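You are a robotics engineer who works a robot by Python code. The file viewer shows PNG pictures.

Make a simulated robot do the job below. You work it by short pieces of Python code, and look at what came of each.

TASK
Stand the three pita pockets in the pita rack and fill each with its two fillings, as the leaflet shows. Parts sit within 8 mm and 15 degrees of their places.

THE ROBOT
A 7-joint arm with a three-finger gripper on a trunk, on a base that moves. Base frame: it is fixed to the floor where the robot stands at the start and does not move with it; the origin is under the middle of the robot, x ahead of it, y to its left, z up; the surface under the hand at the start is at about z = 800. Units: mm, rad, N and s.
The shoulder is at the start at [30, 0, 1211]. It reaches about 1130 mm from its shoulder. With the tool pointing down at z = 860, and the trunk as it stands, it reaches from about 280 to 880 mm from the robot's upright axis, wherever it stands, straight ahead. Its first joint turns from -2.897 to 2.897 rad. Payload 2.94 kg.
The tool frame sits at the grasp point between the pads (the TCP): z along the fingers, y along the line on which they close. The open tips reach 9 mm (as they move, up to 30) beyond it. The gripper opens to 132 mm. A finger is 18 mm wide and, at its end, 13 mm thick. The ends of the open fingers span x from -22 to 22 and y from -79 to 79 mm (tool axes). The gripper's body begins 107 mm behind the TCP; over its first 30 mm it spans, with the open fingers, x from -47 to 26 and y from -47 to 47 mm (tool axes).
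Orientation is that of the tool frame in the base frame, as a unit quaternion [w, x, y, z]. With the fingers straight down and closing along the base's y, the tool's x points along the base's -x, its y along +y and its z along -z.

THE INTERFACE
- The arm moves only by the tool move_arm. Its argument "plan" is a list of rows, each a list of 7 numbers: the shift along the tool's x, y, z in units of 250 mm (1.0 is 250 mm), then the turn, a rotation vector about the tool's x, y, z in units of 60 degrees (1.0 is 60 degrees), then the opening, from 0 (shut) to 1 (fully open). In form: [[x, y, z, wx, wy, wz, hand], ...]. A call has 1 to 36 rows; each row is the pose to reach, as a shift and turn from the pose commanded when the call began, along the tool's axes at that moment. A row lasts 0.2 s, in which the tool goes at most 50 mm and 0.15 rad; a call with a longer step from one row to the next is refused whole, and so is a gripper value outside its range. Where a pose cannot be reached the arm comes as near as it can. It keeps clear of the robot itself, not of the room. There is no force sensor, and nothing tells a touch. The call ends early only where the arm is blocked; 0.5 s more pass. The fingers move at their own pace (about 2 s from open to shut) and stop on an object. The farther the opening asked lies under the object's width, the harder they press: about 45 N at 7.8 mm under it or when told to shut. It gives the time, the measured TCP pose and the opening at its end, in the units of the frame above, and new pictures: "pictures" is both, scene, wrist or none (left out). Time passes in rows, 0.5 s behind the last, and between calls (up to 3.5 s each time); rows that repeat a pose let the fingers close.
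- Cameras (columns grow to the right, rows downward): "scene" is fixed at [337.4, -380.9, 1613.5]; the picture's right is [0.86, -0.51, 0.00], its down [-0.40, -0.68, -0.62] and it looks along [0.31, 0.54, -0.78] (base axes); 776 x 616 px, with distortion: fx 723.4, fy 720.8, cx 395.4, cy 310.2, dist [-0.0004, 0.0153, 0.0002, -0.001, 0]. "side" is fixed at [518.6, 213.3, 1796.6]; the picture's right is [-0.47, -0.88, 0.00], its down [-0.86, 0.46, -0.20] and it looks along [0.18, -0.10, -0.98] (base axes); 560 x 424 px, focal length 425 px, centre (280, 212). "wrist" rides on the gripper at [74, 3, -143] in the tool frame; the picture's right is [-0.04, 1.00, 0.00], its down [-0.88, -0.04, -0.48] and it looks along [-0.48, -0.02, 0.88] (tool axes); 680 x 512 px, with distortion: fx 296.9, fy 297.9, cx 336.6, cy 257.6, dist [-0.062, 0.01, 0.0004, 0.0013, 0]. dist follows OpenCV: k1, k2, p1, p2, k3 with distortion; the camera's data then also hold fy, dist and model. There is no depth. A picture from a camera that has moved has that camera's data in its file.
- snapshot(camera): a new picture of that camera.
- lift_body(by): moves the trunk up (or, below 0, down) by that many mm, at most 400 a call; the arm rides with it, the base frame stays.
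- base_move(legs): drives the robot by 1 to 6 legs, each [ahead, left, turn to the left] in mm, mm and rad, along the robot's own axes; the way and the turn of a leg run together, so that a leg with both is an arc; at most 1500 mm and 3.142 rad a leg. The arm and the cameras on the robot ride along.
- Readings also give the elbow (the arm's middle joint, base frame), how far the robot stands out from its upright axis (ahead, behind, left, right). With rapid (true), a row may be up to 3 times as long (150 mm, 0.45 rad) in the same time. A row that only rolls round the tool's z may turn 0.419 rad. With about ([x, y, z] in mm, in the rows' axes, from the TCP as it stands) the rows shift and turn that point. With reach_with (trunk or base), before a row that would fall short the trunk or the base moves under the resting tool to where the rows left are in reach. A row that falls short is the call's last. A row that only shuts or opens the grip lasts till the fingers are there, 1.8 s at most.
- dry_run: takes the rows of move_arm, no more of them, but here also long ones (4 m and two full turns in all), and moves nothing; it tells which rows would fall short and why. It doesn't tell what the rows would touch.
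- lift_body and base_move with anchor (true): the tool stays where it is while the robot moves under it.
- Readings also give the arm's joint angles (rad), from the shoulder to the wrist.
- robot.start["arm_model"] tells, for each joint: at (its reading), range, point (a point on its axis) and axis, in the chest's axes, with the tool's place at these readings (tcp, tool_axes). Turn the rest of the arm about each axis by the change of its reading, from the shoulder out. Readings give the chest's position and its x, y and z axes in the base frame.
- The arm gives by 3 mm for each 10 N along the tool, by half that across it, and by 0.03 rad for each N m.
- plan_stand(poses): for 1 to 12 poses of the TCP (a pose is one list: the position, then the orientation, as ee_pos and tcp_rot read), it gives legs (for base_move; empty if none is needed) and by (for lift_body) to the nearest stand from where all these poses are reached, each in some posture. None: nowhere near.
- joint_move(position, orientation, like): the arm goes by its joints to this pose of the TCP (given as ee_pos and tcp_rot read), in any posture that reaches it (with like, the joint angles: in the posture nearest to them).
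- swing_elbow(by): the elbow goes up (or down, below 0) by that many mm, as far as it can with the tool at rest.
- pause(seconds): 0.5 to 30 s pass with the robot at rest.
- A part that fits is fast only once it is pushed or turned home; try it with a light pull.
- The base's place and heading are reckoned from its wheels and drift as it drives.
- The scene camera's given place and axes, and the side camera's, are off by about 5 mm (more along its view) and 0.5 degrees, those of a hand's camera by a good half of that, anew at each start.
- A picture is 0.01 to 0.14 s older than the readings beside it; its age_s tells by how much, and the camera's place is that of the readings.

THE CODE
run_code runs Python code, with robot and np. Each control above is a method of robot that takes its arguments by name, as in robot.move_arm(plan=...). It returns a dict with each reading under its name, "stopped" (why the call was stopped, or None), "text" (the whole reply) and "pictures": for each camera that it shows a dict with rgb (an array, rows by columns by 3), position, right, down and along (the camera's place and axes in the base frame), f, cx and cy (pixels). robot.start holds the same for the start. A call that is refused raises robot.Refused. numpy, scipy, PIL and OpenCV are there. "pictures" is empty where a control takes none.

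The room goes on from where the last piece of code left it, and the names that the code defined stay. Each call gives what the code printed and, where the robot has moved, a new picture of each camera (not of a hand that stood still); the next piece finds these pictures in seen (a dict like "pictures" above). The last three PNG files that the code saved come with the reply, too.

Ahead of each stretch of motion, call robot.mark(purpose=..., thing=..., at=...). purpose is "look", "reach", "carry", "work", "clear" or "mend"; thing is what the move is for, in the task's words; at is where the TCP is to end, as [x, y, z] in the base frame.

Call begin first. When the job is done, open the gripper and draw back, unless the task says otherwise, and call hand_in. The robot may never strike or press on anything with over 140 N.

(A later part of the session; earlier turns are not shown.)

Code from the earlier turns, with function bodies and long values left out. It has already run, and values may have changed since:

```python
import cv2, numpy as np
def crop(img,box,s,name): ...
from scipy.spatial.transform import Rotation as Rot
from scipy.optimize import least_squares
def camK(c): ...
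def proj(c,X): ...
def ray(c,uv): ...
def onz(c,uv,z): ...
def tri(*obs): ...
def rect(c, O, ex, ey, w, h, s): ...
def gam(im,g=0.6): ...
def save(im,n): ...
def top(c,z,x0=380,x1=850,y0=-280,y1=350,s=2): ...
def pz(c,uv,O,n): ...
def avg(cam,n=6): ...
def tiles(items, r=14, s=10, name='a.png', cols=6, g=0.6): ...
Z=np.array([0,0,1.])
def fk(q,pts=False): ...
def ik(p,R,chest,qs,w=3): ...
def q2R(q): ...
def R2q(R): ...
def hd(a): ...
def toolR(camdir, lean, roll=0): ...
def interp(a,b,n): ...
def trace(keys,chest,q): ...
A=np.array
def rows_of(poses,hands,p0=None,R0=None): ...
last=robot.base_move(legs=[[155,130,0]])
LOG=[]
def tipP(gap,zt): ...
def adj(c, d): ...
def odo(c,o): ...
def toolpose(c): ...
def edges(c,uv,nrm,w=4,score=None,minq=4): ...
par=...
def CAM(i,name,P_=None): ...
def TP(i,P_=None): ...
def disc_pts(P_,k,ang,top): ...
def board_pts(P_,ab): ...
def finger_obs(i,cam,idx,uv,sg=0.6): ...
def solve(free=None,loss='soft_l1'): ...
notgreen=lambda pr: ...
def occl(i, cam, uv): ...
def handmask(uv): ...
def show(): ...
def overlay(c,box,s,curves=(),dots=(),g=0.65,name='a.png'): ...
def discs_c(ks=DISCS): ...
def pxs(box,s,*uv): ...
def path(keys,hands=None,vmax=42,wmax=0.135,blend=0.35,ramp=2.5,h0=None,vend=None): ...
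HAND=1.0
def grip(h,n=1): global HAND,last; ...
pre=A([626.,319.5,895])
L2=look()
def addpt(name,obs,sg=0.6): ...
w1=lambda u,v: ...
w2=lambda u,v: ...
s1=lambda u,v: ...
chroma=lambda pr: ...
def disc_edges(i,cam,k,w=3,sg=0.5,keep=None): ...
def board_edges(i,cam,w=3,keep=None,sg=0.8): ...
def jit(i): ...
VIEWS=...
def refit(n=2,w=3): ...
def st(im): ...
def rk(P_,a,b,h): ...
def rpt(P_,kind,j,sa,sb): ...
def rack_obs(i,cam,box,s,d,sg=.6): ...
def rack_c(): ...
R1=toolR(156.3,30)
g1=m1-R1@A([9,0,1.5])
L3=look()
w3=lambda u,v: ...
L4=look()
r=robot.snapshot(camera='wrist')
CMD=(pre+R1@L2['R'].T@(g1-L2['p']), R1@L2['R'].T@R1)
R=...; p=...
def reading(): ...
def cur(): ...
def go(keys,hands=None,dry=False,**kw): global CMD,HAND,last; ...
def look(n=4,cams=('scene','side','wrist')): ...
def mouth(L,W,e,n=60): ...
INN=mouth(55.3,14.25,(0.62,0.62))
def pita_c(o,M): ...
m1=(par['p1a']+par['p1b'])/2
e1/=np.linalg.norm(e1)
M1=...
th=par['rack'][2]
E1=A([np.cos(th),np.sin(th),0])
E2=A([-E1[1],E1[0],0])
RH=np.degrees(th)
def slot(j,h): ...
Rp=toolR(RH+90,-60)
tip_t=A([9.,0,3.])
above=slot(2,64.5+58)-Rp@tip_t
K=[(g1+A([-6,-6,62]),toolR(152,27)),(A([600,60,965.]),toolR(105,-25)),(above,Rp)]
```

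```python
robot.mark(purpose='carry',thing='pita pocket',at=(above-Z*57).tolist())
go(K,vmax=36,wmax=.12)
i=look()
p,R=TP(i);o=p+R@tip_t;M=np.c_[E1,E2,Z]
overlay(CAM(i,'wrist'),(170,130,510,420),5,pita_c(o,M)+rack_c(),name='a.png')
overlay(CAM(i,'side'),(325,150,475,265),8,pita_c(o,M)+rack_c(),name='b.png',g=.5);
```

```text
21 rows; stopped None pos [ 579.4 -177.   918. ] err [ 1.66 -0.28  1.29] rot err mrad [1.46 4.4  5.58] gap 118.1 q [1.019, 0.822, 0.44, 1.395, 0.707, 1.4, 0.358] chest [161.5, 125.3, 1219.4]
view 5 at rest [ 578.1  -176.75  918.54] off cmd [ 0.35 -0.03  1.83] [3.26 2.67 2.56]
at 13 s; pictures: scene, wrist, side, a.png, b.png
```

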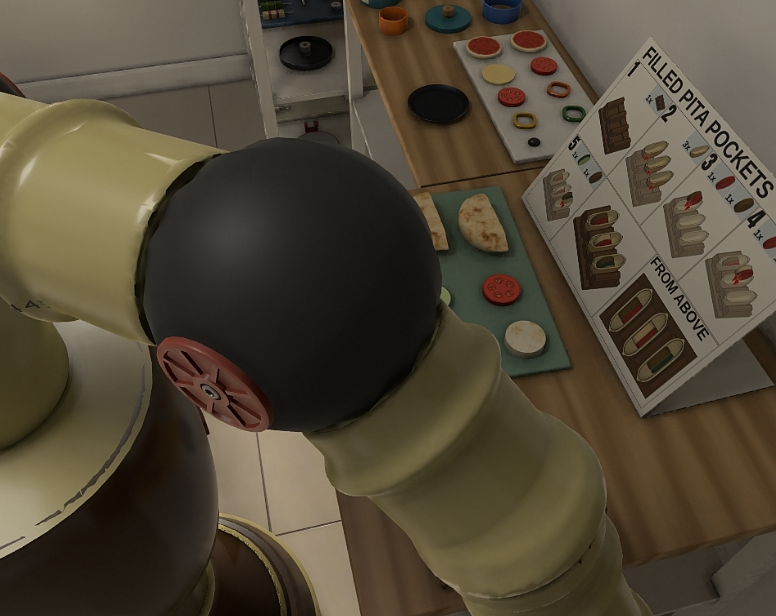

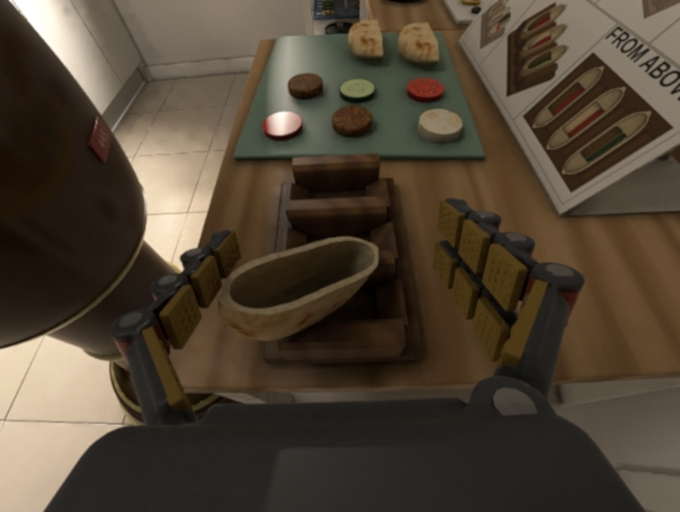

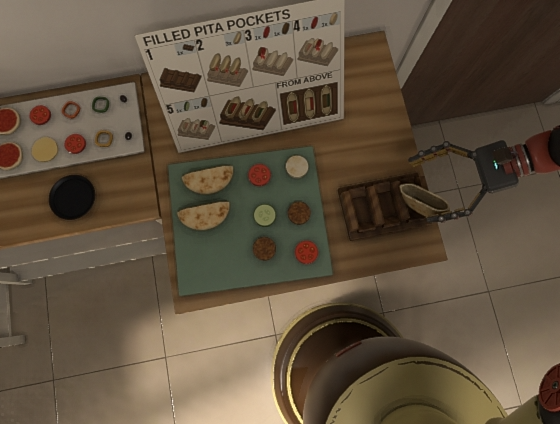

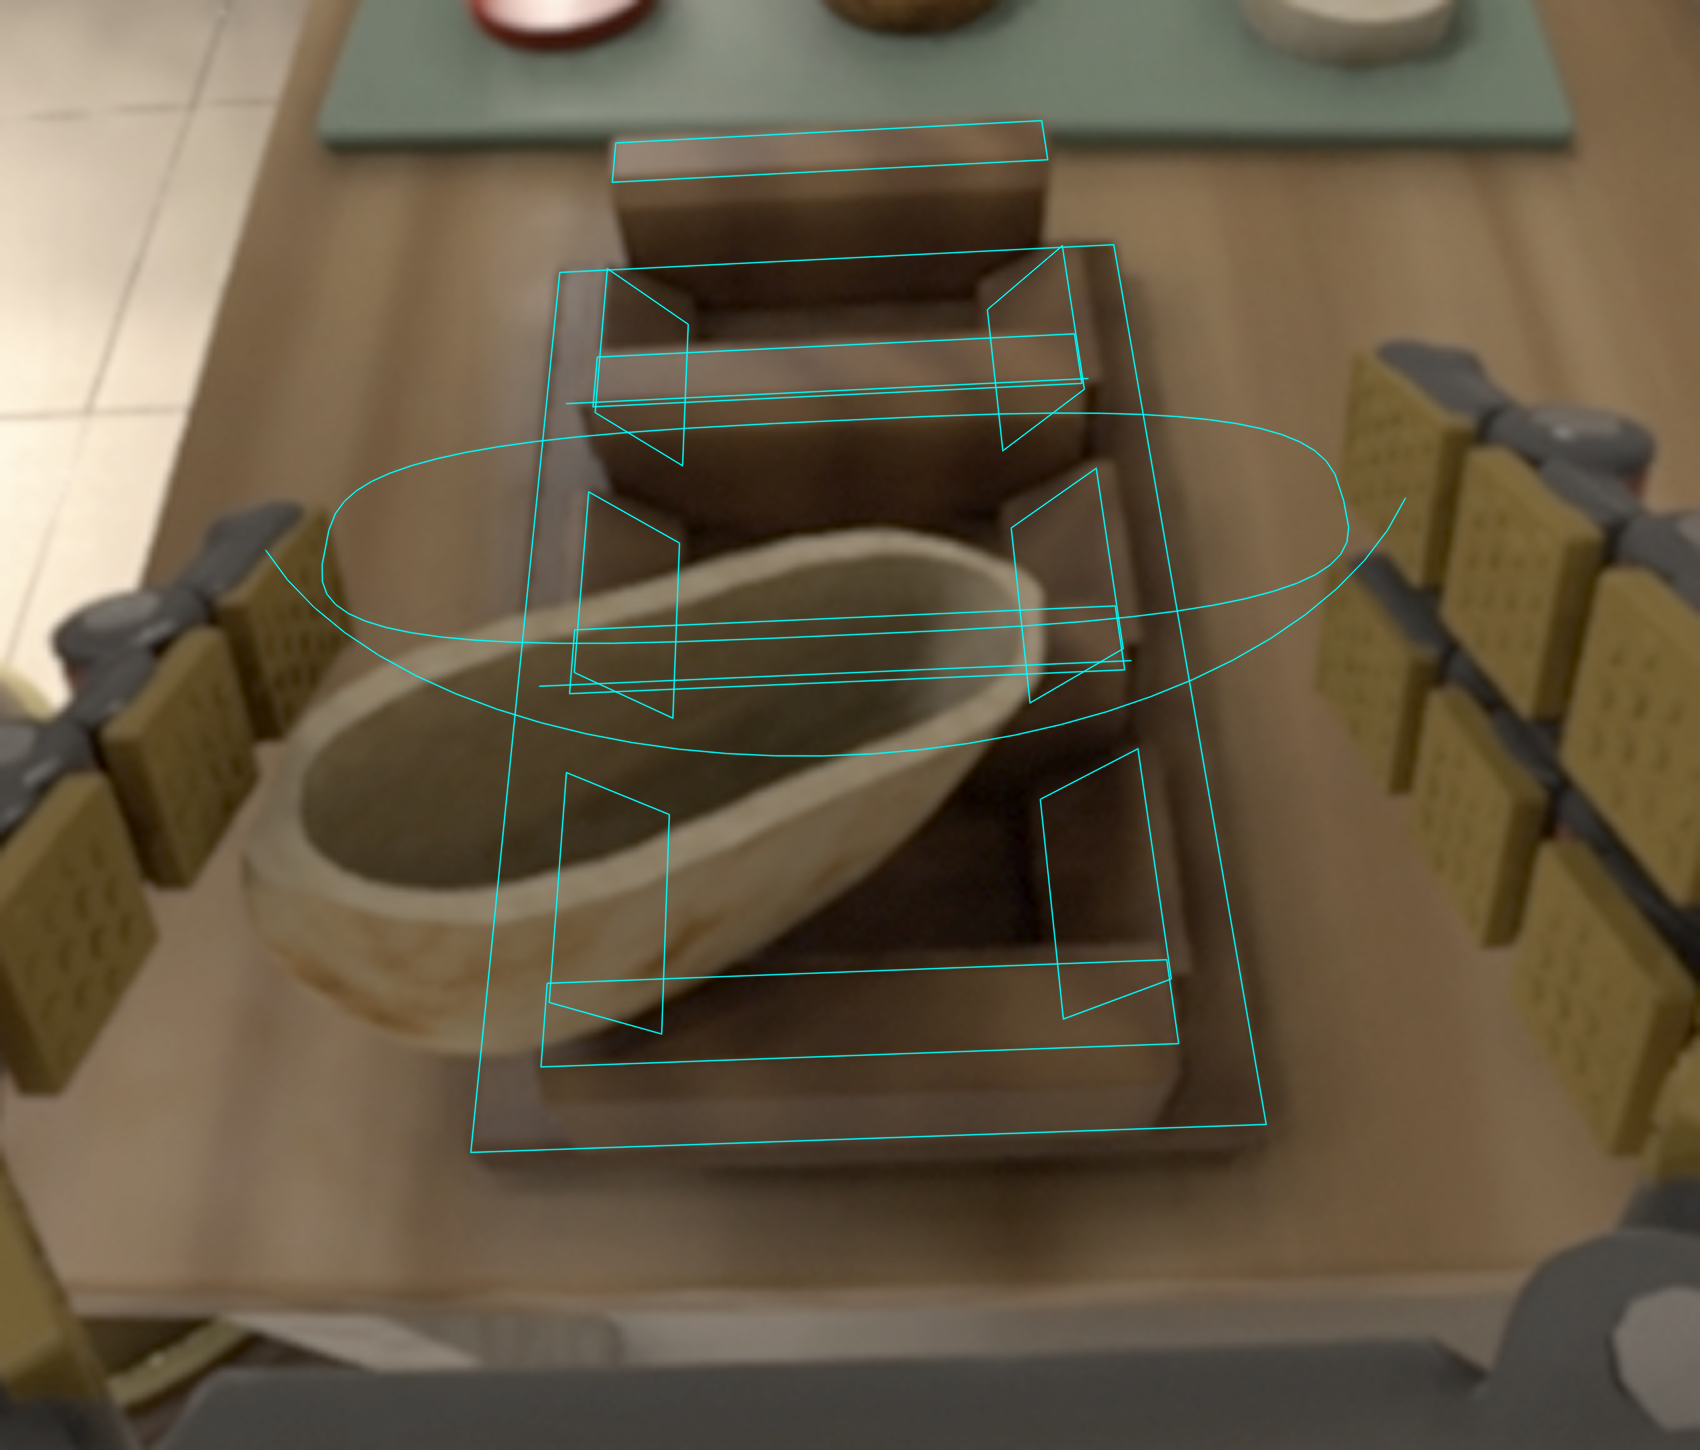

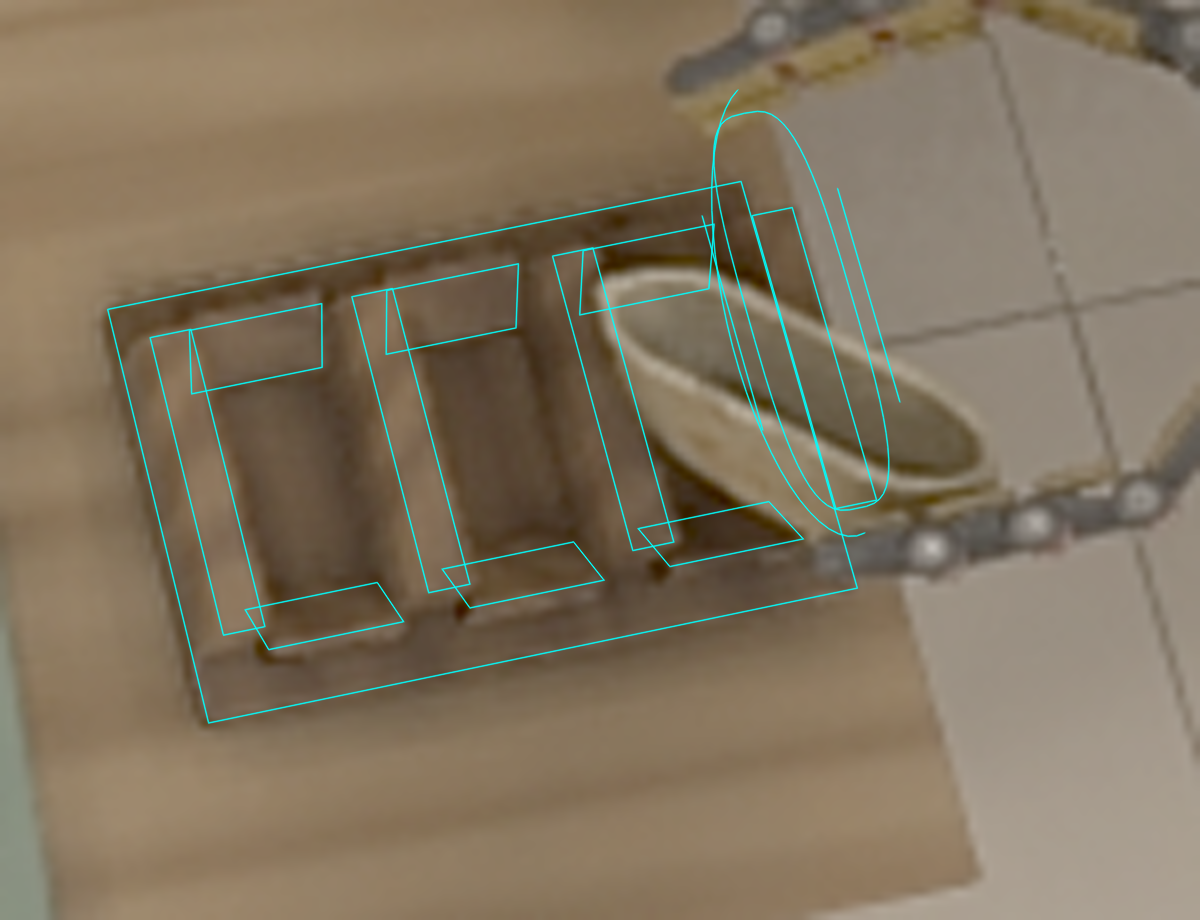

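```python
cw,cs=CAM(5,'wrist'),CAM(5,'side')
ta=tri((cw,pxs((170,130),5,(245,850))[0]),(cs,pxs((325,150),8,(995,470))[0]));tb=tri((cw,pxs((170,130),5,(1045,595))[0]),(cs,pxs((325,150),8,(595,285))[0]))
print(ta,tb,np.linalg.norm(ta[0]-tb[0]))
def mouth2(L=55.3,W=14.4,a0=30,n=64,e=2.2):
    # straight sides to a0, then elliptic ends
    t=np.linspace(-np.pi/2,np.pi/2,n//4);end=np.c_[a0+(L-a0)*np.cos(t)**(2/e),W*np.sign(t)*abs(np.sin(t))**(2/e)]
    s=np.linspace(a0,-a0,n//4+2)[1:-1];top=np.c_[s,W+0*s]
    c=np.r_[end,top,-end,-top];return np.c_[c,0*c[:,0]]
INN=mouth2()
def fit_mouth(views,o,M,w=(5,3,2),prior=None,sel=None):
    for ww in w:
        E=[]
        for c,keep in views:
            X=o+INN@M.T;uv=proj(c,X);t2=np.roll(uv,-1,0)-np.roll(uv,1,0);nr=np.c_[t2[:,1],-t2[:,0]];nr/=np.linalg.norm(nr,axis=1,keepdims=True)
            nr*=np.sign(((uv-uv.mean(0))*nr).sum(1))[:,None]
            sc=c['f']/np.linalg.norm(o-c['position'])
            e,ok=edges(c,uv,nr,max(1.5,ww*min(sc,1.2)),lambda pr:pr.sum(-1)/3,2)
            if keep is not None:ok&=keep(uv)
            E.append((c,ok,e,nr))
        def f(x):
            M2=Rot.from_rotvec(x[3:]).as_matrix()@M;X=o+x[:3]+INN@M2.T
            r=[((proj(c,X[ok])-e[ok])*nr[ok]).sum(1)/.4 for c,ok,e,nr in E]
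            r.append(x/A([10,10,10,.3,.3,.3]))
            if prior:r.append(prior(o+x[:3],M2))
            return np.concatenate(r)
        r=least_squares(f,np.zeros(6),loss='soft_l1',x_scale=[1,1,1,.02,.02,.02]);o=o+r.x[:3];M=Rot.from_rotvec(r.x[3:]).as_matrix()@M
    return o,M,[e[ok] for c,ok,e,nr in E]
def frame(a,b,up=Z):
    e=(b-a)/np.linalg.norm(b-a);n=np.cross(up,e);n/=np.linalg.norm(n);return np.c_[e,n,np.cross(e,n)]
o,M,E=fit_mouth([(cw,None),(cs,None)],(ta[0]+tb[0])/2,frame(ta[0],tb[0]))
RK=np.c_[E1,E2,Z];print('in rack frame',RK.T@(o-slot(2,0)),RK.T@M)
overlay(cw,(190,200,440,380),6,pita_c(o,M),[E[0]],name='a.png')
overlay(cs,(375,150,475,245),12,pita_c(o,M),[E[1]],name='b.png',g=.5);
```

```text
(array([ 517.46, -190.37,  929.07]), [1.255319538882147, 1.255319538882367]) (array([ 617.94, -149.45,  862.56]), [0.3795208583617569, 0.37952085836184973]) 127.26193313586752
in rack frame [-13.26  -4.01  96.84] [[ 0.67 -0.59  0.44]
 [ 0.55  0.8   0.24]
 [-0.49  0.08  0.87]]
at 13 s; pictures: a.png, b.png
```

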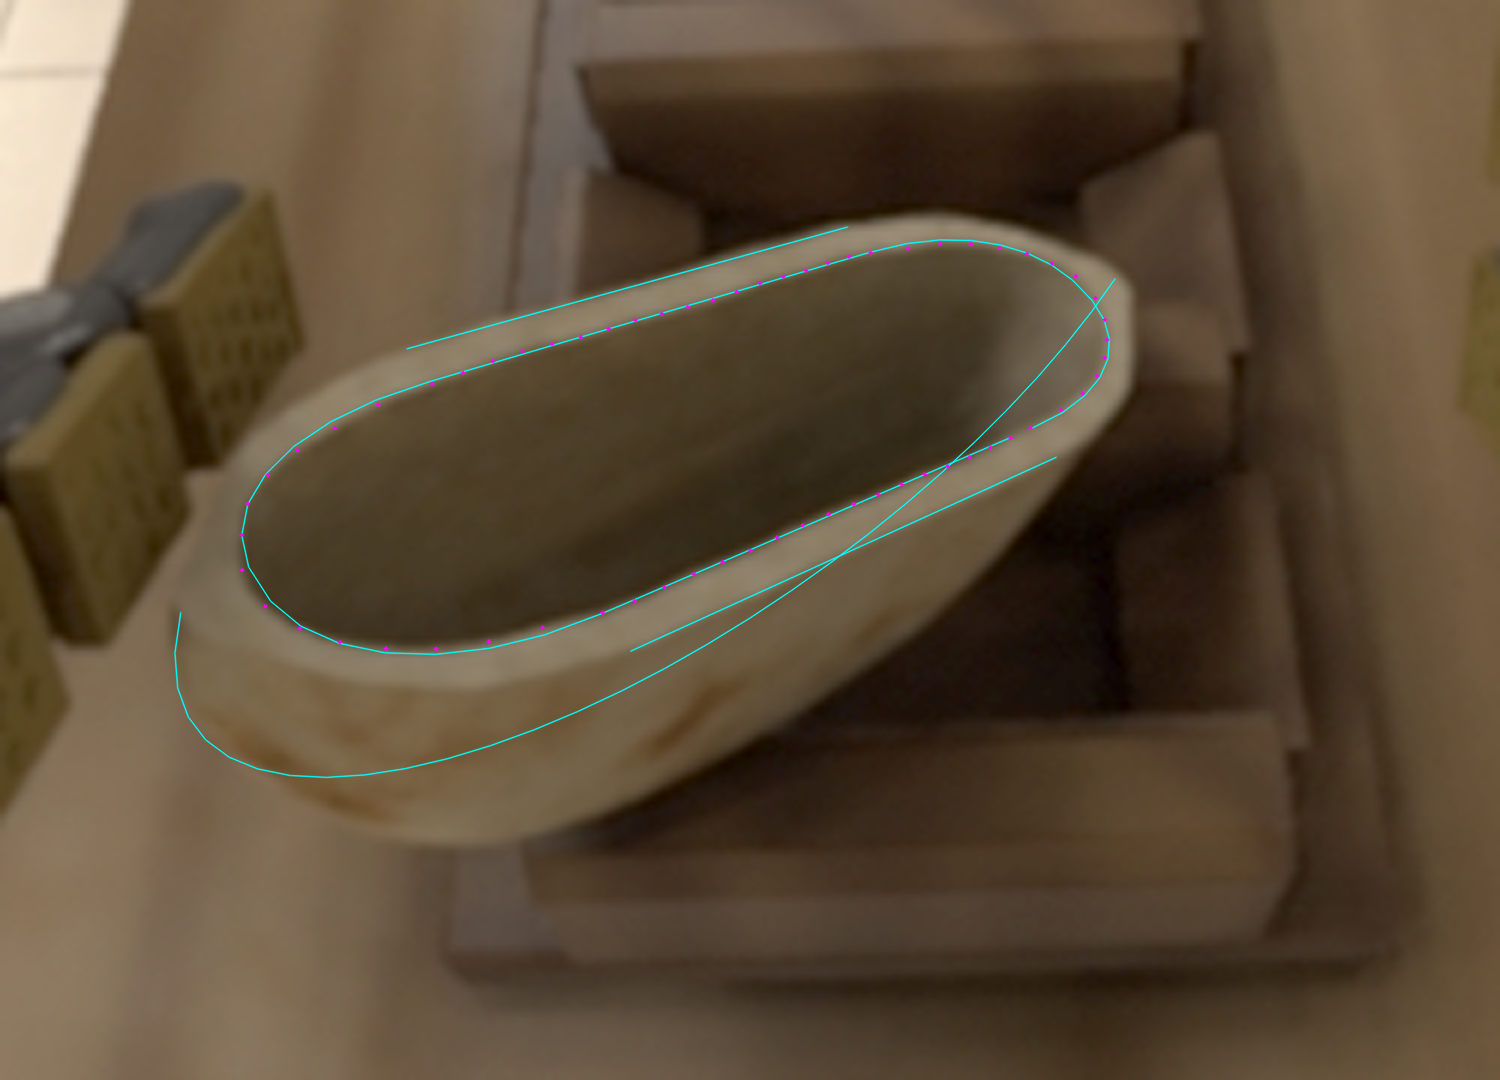

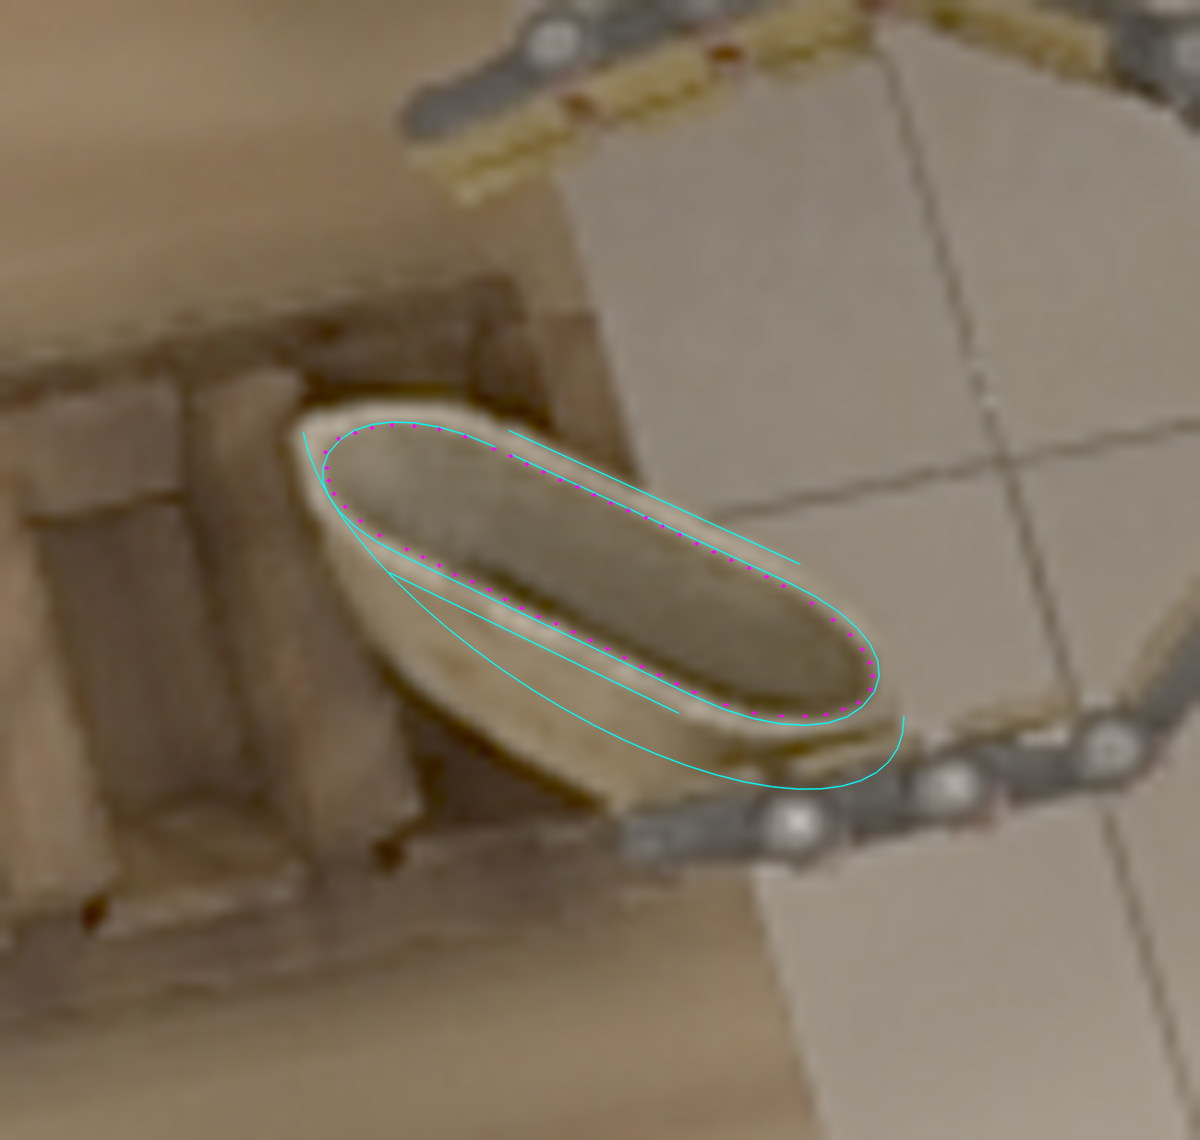

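```python
o5,M5=o.copy(),M.copy()
p,R=TP(5)
OUT=mouth2(62,18.75,30,64,1.7)
print('nearest rim point in tool frame',((o+OUT@M.T-p)@R)[np.argmin(((o+OUT@M.T-p)@R)[:,1])])
tg=CMD[0]-E1*3.5
robot.mark(purpose='mend',thing='pita pocket',at=tg.tolist())
go([(tg,CMD[1])])
i=look()
cw,cs=CAM(i,'wrist'),CAM(i,'side')
o,M,E=fit_mouth([(cw,None),(cs,None)],o5,M5)
print('moved',RK.T@(o-o5),np.degrees(RK.T@Rot.from_matrix(M@M5.T).as_rotvec()))
print('side diff',np.abs(LOG[i]['side']['rgb'][178:205,395:430].astype(float)-LOG[5]['side']['rgb'][178:205,395:430]).mean())
overlay(cw,(190,200,440,380),6,pita_c(o,M),[E[0]],name='a.png');
```

```text
nearest rim point in tool frame [ -5.56 -57.08 -26.98]
2 rows; stopped None pos [ 575.  -176.6  917.7] err [ 0.62 -0.86  0.99] rot err mrad [1.92 2.58 2.79] gap 118.1 q [1.023, 0.817, 0.443, 1.401, 0.705, 1.396, 0.353] chest [161.5, 125.4, 1219.4]
view 6 at rest [ 575.51 -175.69  917.02] off cmd [1.13 0.05 0.32] [2.13 3.73 3.07]
moved [-2.43  0.9  -1.64] [-0.87 -3.97  0.12]
side diff 7.347089947089947
at 14 s; pictures: scene, wrist, side, a.png
```

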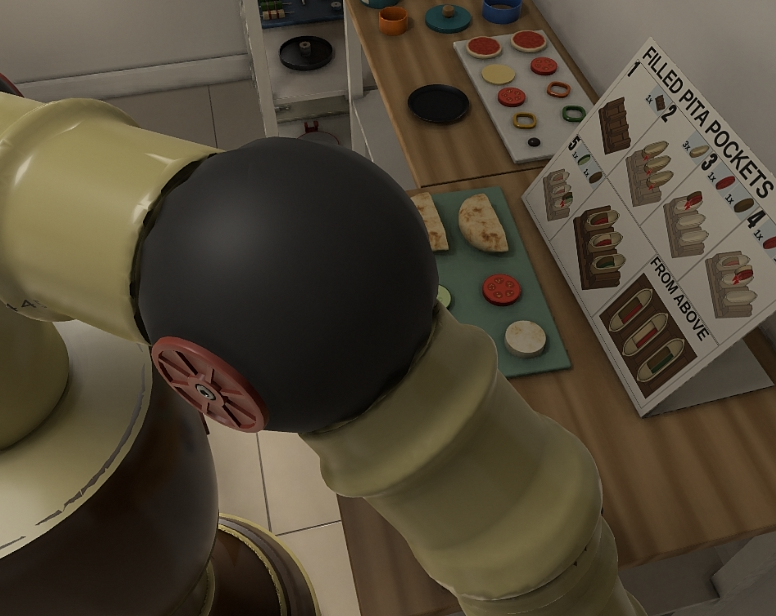

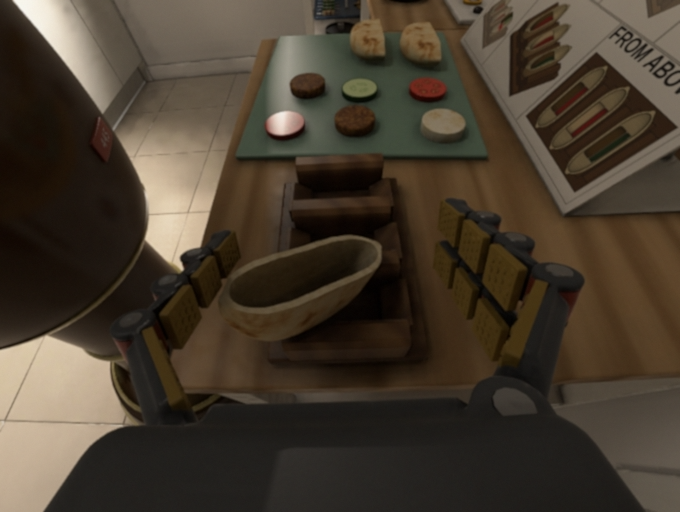

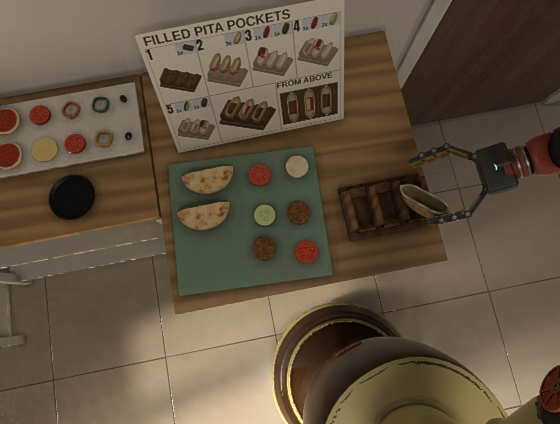

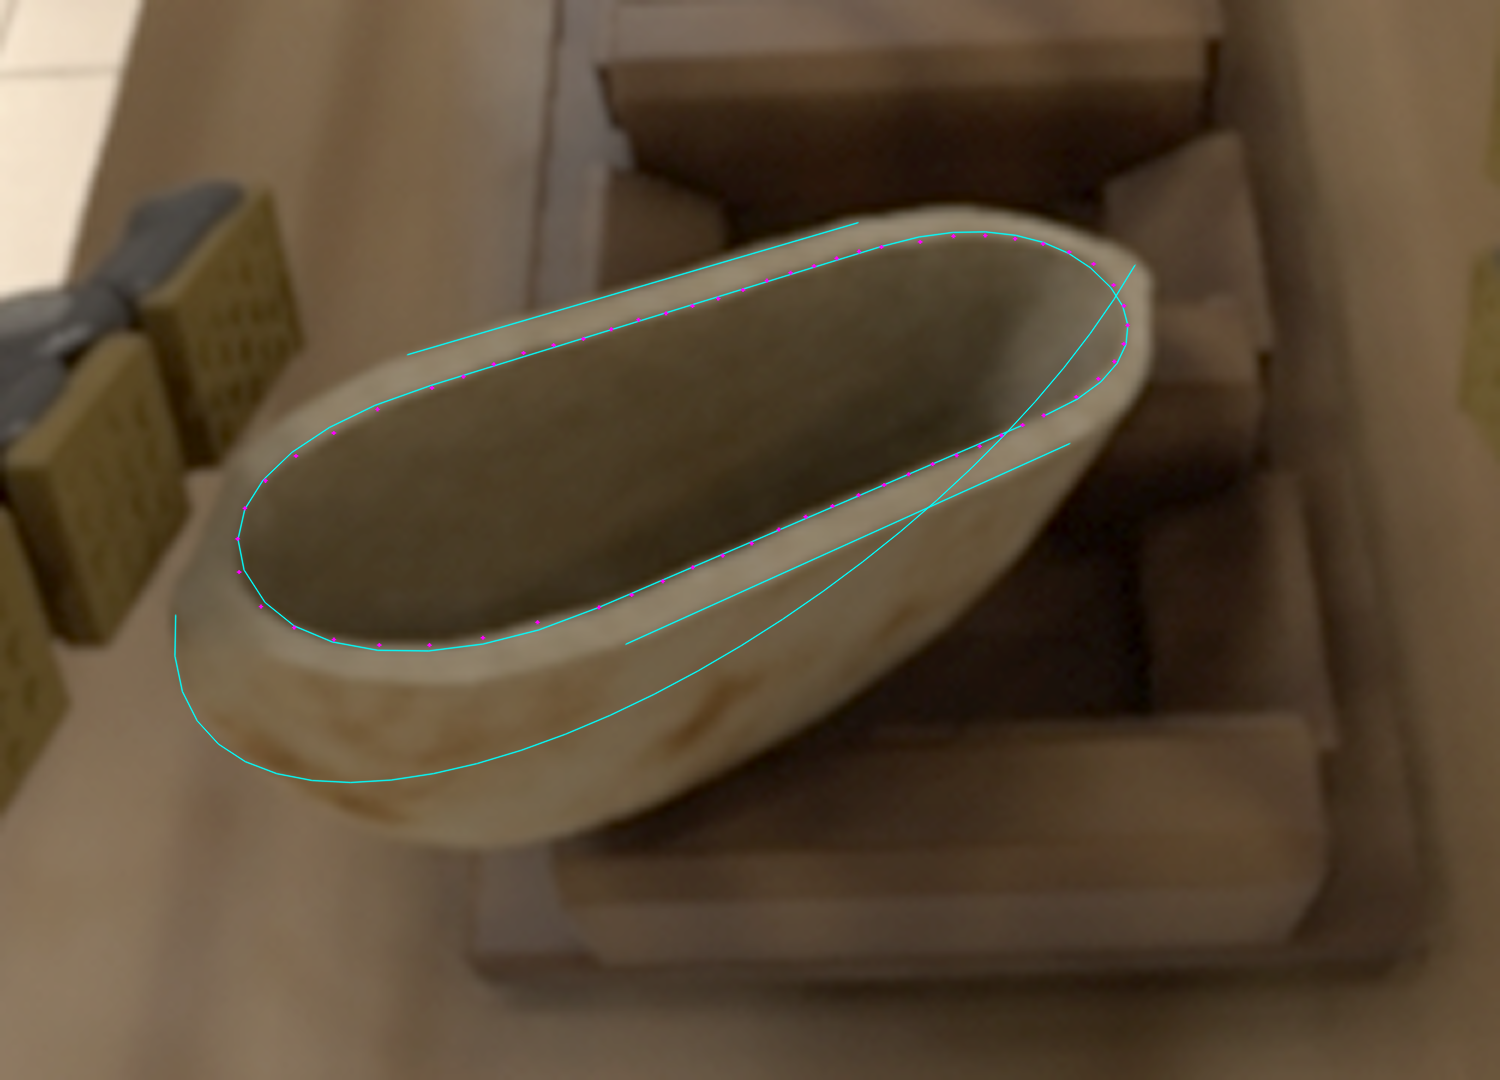

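```python
o6,M6=o.copy(),M.copy()
def toolcam(i):
    c=dict(CAM(i,'wrist'));p,R=TP(i)
    for k in('right','down','along'):c[k]=R.T@c[k]
    c['position']=R.T@(c['position']-p);return c
TC=toolcam(5);print(TC['position'])
def onplane(c,uv,O,n):
    p,v=ray(c,uv);v=v[0];return p+v*((A(O)-p)@n)/(v@A(n))
it=[]
for i,g,zt in((3,132,9),(4,123.4,13),(5,118.1,15)):
    it+=[('%d'%i,LOG[i]['wrist'],u) for u in proj(TC,tipP(g,zt))]
tiles(it,r=10,s=14)
crop(gam(LOG[5]['side']['rgb'],.6),(400,125,560,240),10,'b.png')
```

```text
[  73.56    3.16 -143.64]
at 14 s; pictures: a.png, b.png
```

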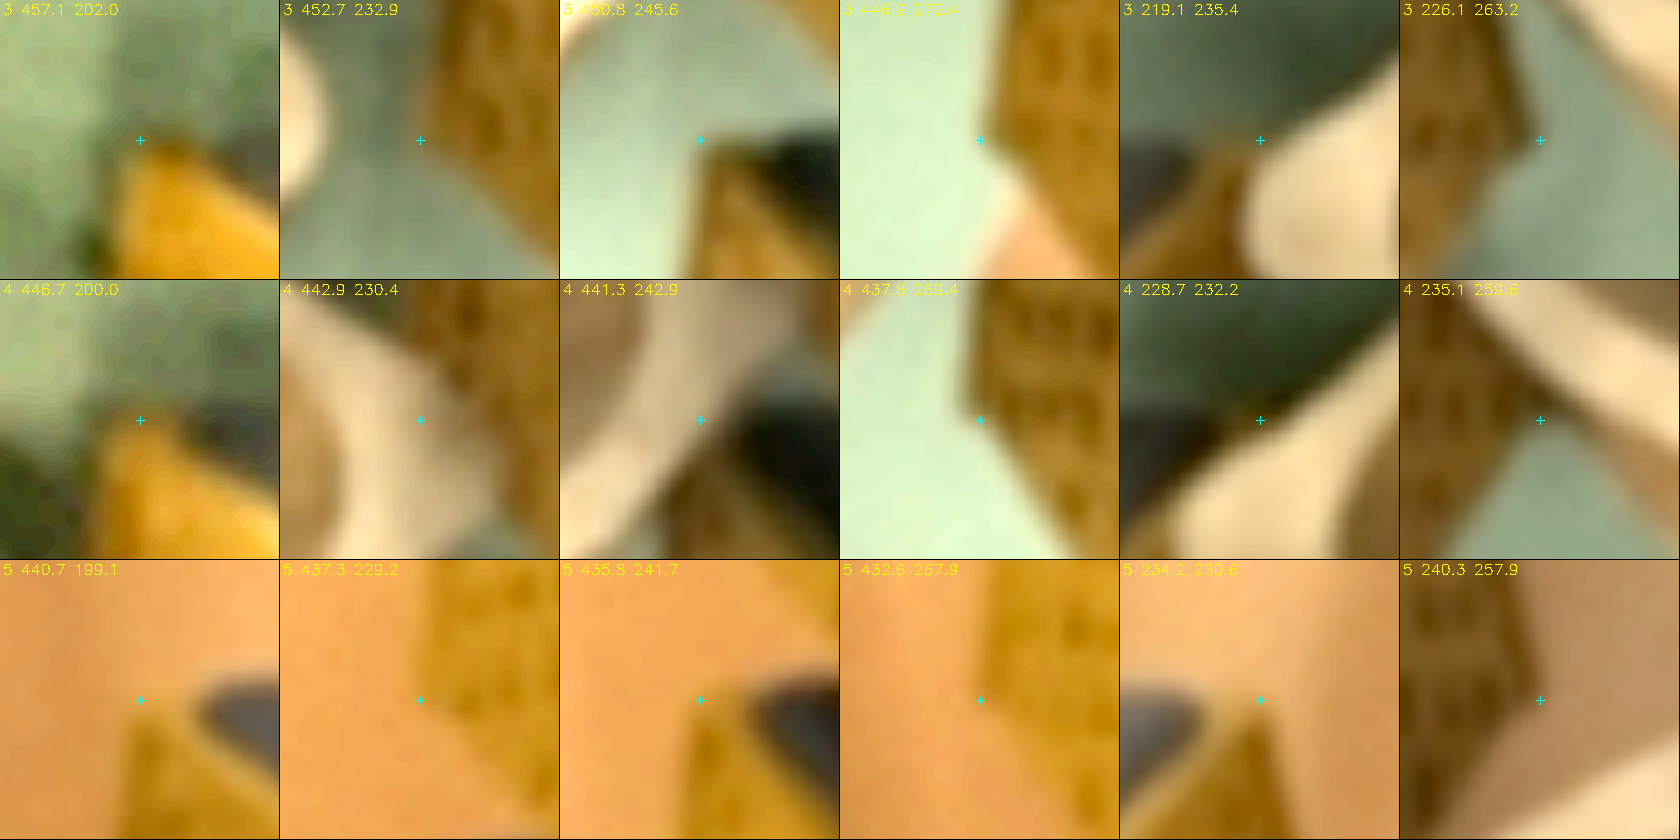

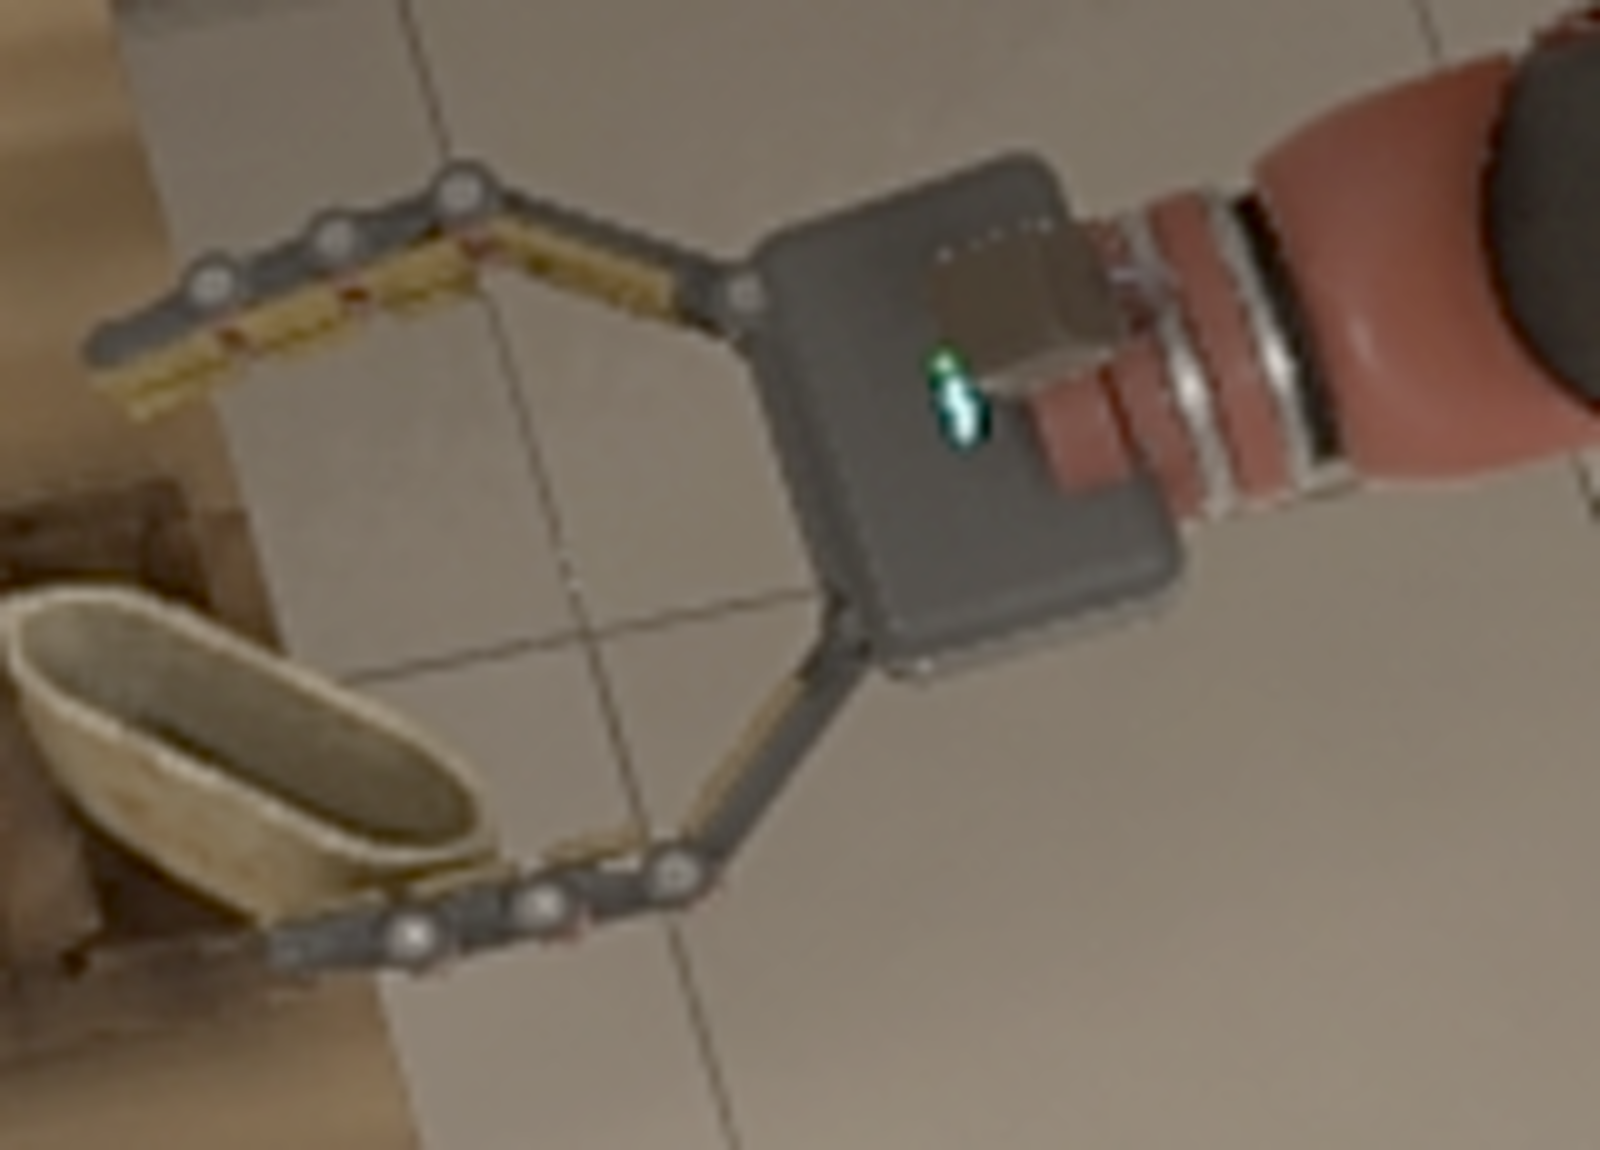

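```python
def zt(g): return 9+np.sqrt(60**2-(g/2-21.3)**2)-np.sqrt(60**2-(66-21.3)**2)
print([round(zt(g),1) for g in(132,124,118,100,80,66,54,37,0)])
# outer surface of a pita in its own axes (a,n,u)
ph=np.linspace(0,np.pi,181);hp=OUT[(OUT[:,0]>=0)&(OUT[:,1]>=0)];hp=hp[np.argsort(hp[:,0])]
rr=np.r_[np.linspace(0,.5,12),np.linspace(.52,1,40)];hh=np.interp(rr*62,np.r_[hp[:,0],62],np.r_[hp[:,1],0])
SURF=np.concatenate([np.c_[62*r*np.cos(ph),s*h+0*ph,-54*r*np.sin(ph)] for r,h in zip(rr,hh) for s in(1,-1)])
def padgap(p,R,o,M,g):
    X=(o+SURF@M.T-p)@R;m=(abs(X[:,0])<=9)&(X[:,2]<=zt(g))&(X[:,2]>zt(g)-70)
    if not m.any():return None,None,None
    j=np.flatnonzero(m)[X[m,1].argmin()];return X[j,1]+g/2,X[j],SURF[j]
p6,R6=TP(6);print('now',padgap(p6,R6,o6,M6,118.1), RK.T@M6)
a6,n6,u6=M6.T
tl=np.radians(14);zg=-u6*np.cos(tl)+a6*np.sin(tl);yg=-n6;Rg=np.c_[np.cross(yg,zg),yg,zg]
g0,c0,s0=padgap(p6,R6,o6,M6,118.1)
KEY=[]
for s in np.linspace(0,1,13)[1:]:
    R=R6@Rot.from_rotvec(Rot.from_matrix(R6.T@Rg).as_rotvec()*s).as_matrix()
    an_=s0*(1-s)+A([-20,18.75,0])*s;mp=c0*(1-s)+A([0,-59,zt(118)-15])*s
    p=o6+M6@an_-R@mp
    gp,cp,sp=padgap(p,R,o6,M6,118.1);p=p+R[:,1]*(gp-g0*(1-s))
    KEY.append((p,R))
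    low=min((p+R@t)[2] for t in tipP(118,15.5))
    print('%.2f'%s,p,'pad pt',cp[[0,2]],'pita pt',sp,'lowest tip %.0f'%low)
# then the placing pose, as a reach test
pg=KEY[-1][0]-Rg[:,1]*(118.1-37.5)/2-Rg[:,2]*(zt(37.5)-zt(118.1))
Rpl=RK@M6.T@Rg;ppl=slot(2,70)+RK@M6.T@(pg-o6)
print(robot.dry_run(plan=rows_of(KEY+[(pg,Rg),(ppl,Rpl)],[.9]*14))['text'])
trace([('n',(p6,R6)),('g',KEY[-1]),('g',(pg,Rg)),('pl',(ppl,Rpl))],A(last['chest position']),A(last['joint angles']));
```

```text
[np.float64(9.0), np.float64(13.1), np.float64(15.7), np.float64(21.7), np.float64(26.0), np.float64(27.8), np.float64(28.7), np.float64(28.9), np.float64(25.1)]
now (np.float64(-0.45744235740470884), array([ -8.91, -59.51, -20.03]), array([-57.34,   7.84,  -2.62])) [[ 0.71 -0.6   0.38]
 [ 0.54  0.8   0.25]
 [-0.45  0.03  0.89]]
0.08 [ 575.46 -179.46  911.37] pad pt [ -8.89 -18.86] pita pt [-55.76   9.15  -3.4 ] lowest tip 881
0.17 [ 574.98 -183.3   906.61] pad pt [ -8.95 -21.06] pita pt [-56.58   8.57  -2.58] lowest tip 875
0.25 [ 574.24 -187.2   902.71] pad pt [ -8.52 -17.32] pita pt [-52.71  11.48  -3.21] lowest tip 869
0.33 [ 573.12 -191.    899.7 ] pad pt [ -8.85 -17.78] pita pt [-52.01  11.95  -2.37] lowest tip 866
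0.42 [ 571.9  -194.77  897.52] pad pt [ -8.69 -15.61] pita pt [-48.96  13.59  -2.23] lowest tip 864
0.50 [ 570.37 -198.24  896.2 ] pad pt [ -8.74 -15.67] pita pt [-47.49  14.41  -0.72] lowest tip 863
0.58 [ 568.84 -201.56  895.68] pad pt [ -8.99 -13.47] pita pt [-44.44  15.61  -0.68] lowest tip 865
0.67 [ 567.17 -204.49  895.98] pad pt [ -8.82 -11.7 ] pita pt [-41.4   16.75  -0.  ] lowest tip 868
0.75 [ 565.62 -207.21  897.01] pad pt [-8.42 -8.96] pita pt [-37.58  17.68  -0.  ] lowest tip 872
0.83 [ 564.07 -209.4   898.79] pad pt [-8.52 -6.56] pita pt [-34.53  18.32  -0.  ] lowest tip 877
0.92 [ 562.72 -211.3   901.24] pad pt [-8.02 -3.88] pita pt [-31.    18.65  -0.  ] lowest tip 879
1.00 [ 561.55 -212.68  904.34] pad pt [8.94 8.39] pita pt [-9.45 18.75 -5.35] lowest tip 883
every row is in reach
g        [ 0.64  0.48  0.48  1.69 -0.3   0.65  2.39] err 0.1 max6 1.18 wrist [ 620. -198. 1165.] j4 [ 436.  -63. 1512.]
g        [ 0.59  0.4   0.5   1.78 -0.29  0.63  2.44] err 0.0 max6 0.65 wrist [ 609. -159. 1179.] j4 [ 426.  -39. 1532.]
pl       [0.72 0.04 1.03 1.71 0.62 0.17 2.11] err 0.1 max6 0.54 wrist [ 495. -145. 1144.] j4 [ 355.  -25. 1515.]
at 14 s; pictures: scene, wrist, side
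```

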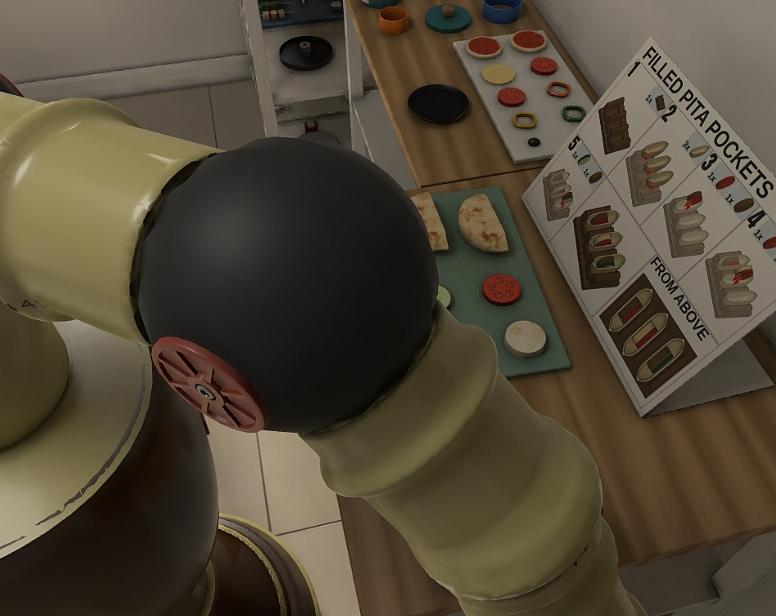

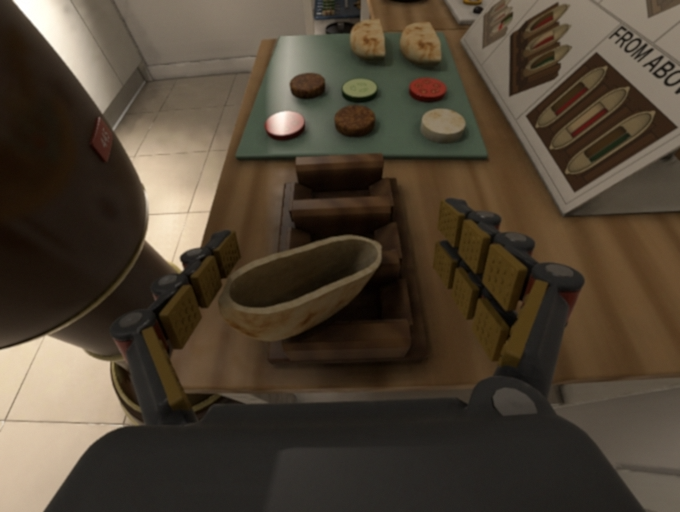

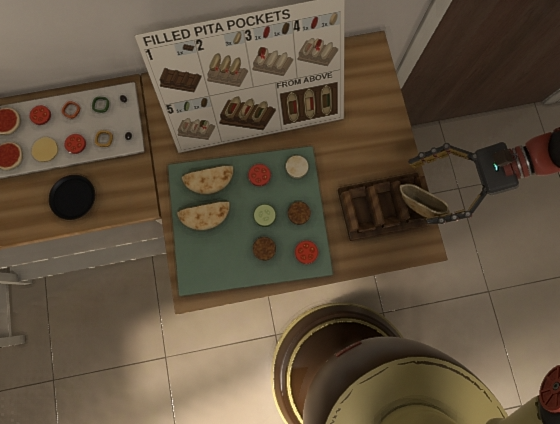

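```python
def tocmd(k,i):  # wanted true pose -> command, by the offset seen at view i
    p,R=TP(i);c=LOG[i]['cmd'];return (k[0]-(p-c[0]),c[1]@R.T@k[1])
robot.mark(purpose='mend',thing='pita pocket',at=pg.tolist())
go([tocmd(k,6) for k in KEY[:5]],wmax=.06,ramp=2)
i=look()
cw,cs=CAM(i,'wrist'),CAM(i,'side')
o,M,E=fit_mouth([(cw,None),(cs,None)],o6,M6)
print('moved',RK.T@(o-o6),np.degrees(RK.T@Rot.from_matrix(M@M6.T).as_rotvec()),padgap(*TP(i),o,M,118.1))
overlay(cw,(170,150,470,380),5,pita_c(o,M)+rack_c(),[E[0]],name='a.png');
```

```text
13 rows; stopped None pos [ 571.9 -194.8  897.4] err [1.13 0.02 0.2 ] rot err mrad [-2.69  4.44  1.77] gap 118.1 q [0.941, 0.574, 0.482, 1.623, 0.618, 0.867, 0.831] chest [162.0, 127.0, 1218.4]
view 7 at rest [ 571.58 -193.85  897.44] off cmd [0.8  0.97 0.24] [-1.82  4.01  0.98]
moved [-1.48 -0.14  0.18] [ 0.17 -3.72  1.3 ] (np.float64(-0.2522773548462709), array([ -8.54, -59.3 , -13.48]), array([-45.98,  15.04,  -0.  ]))
at 17 s; pictures: scene, wrist, side, a.png
```

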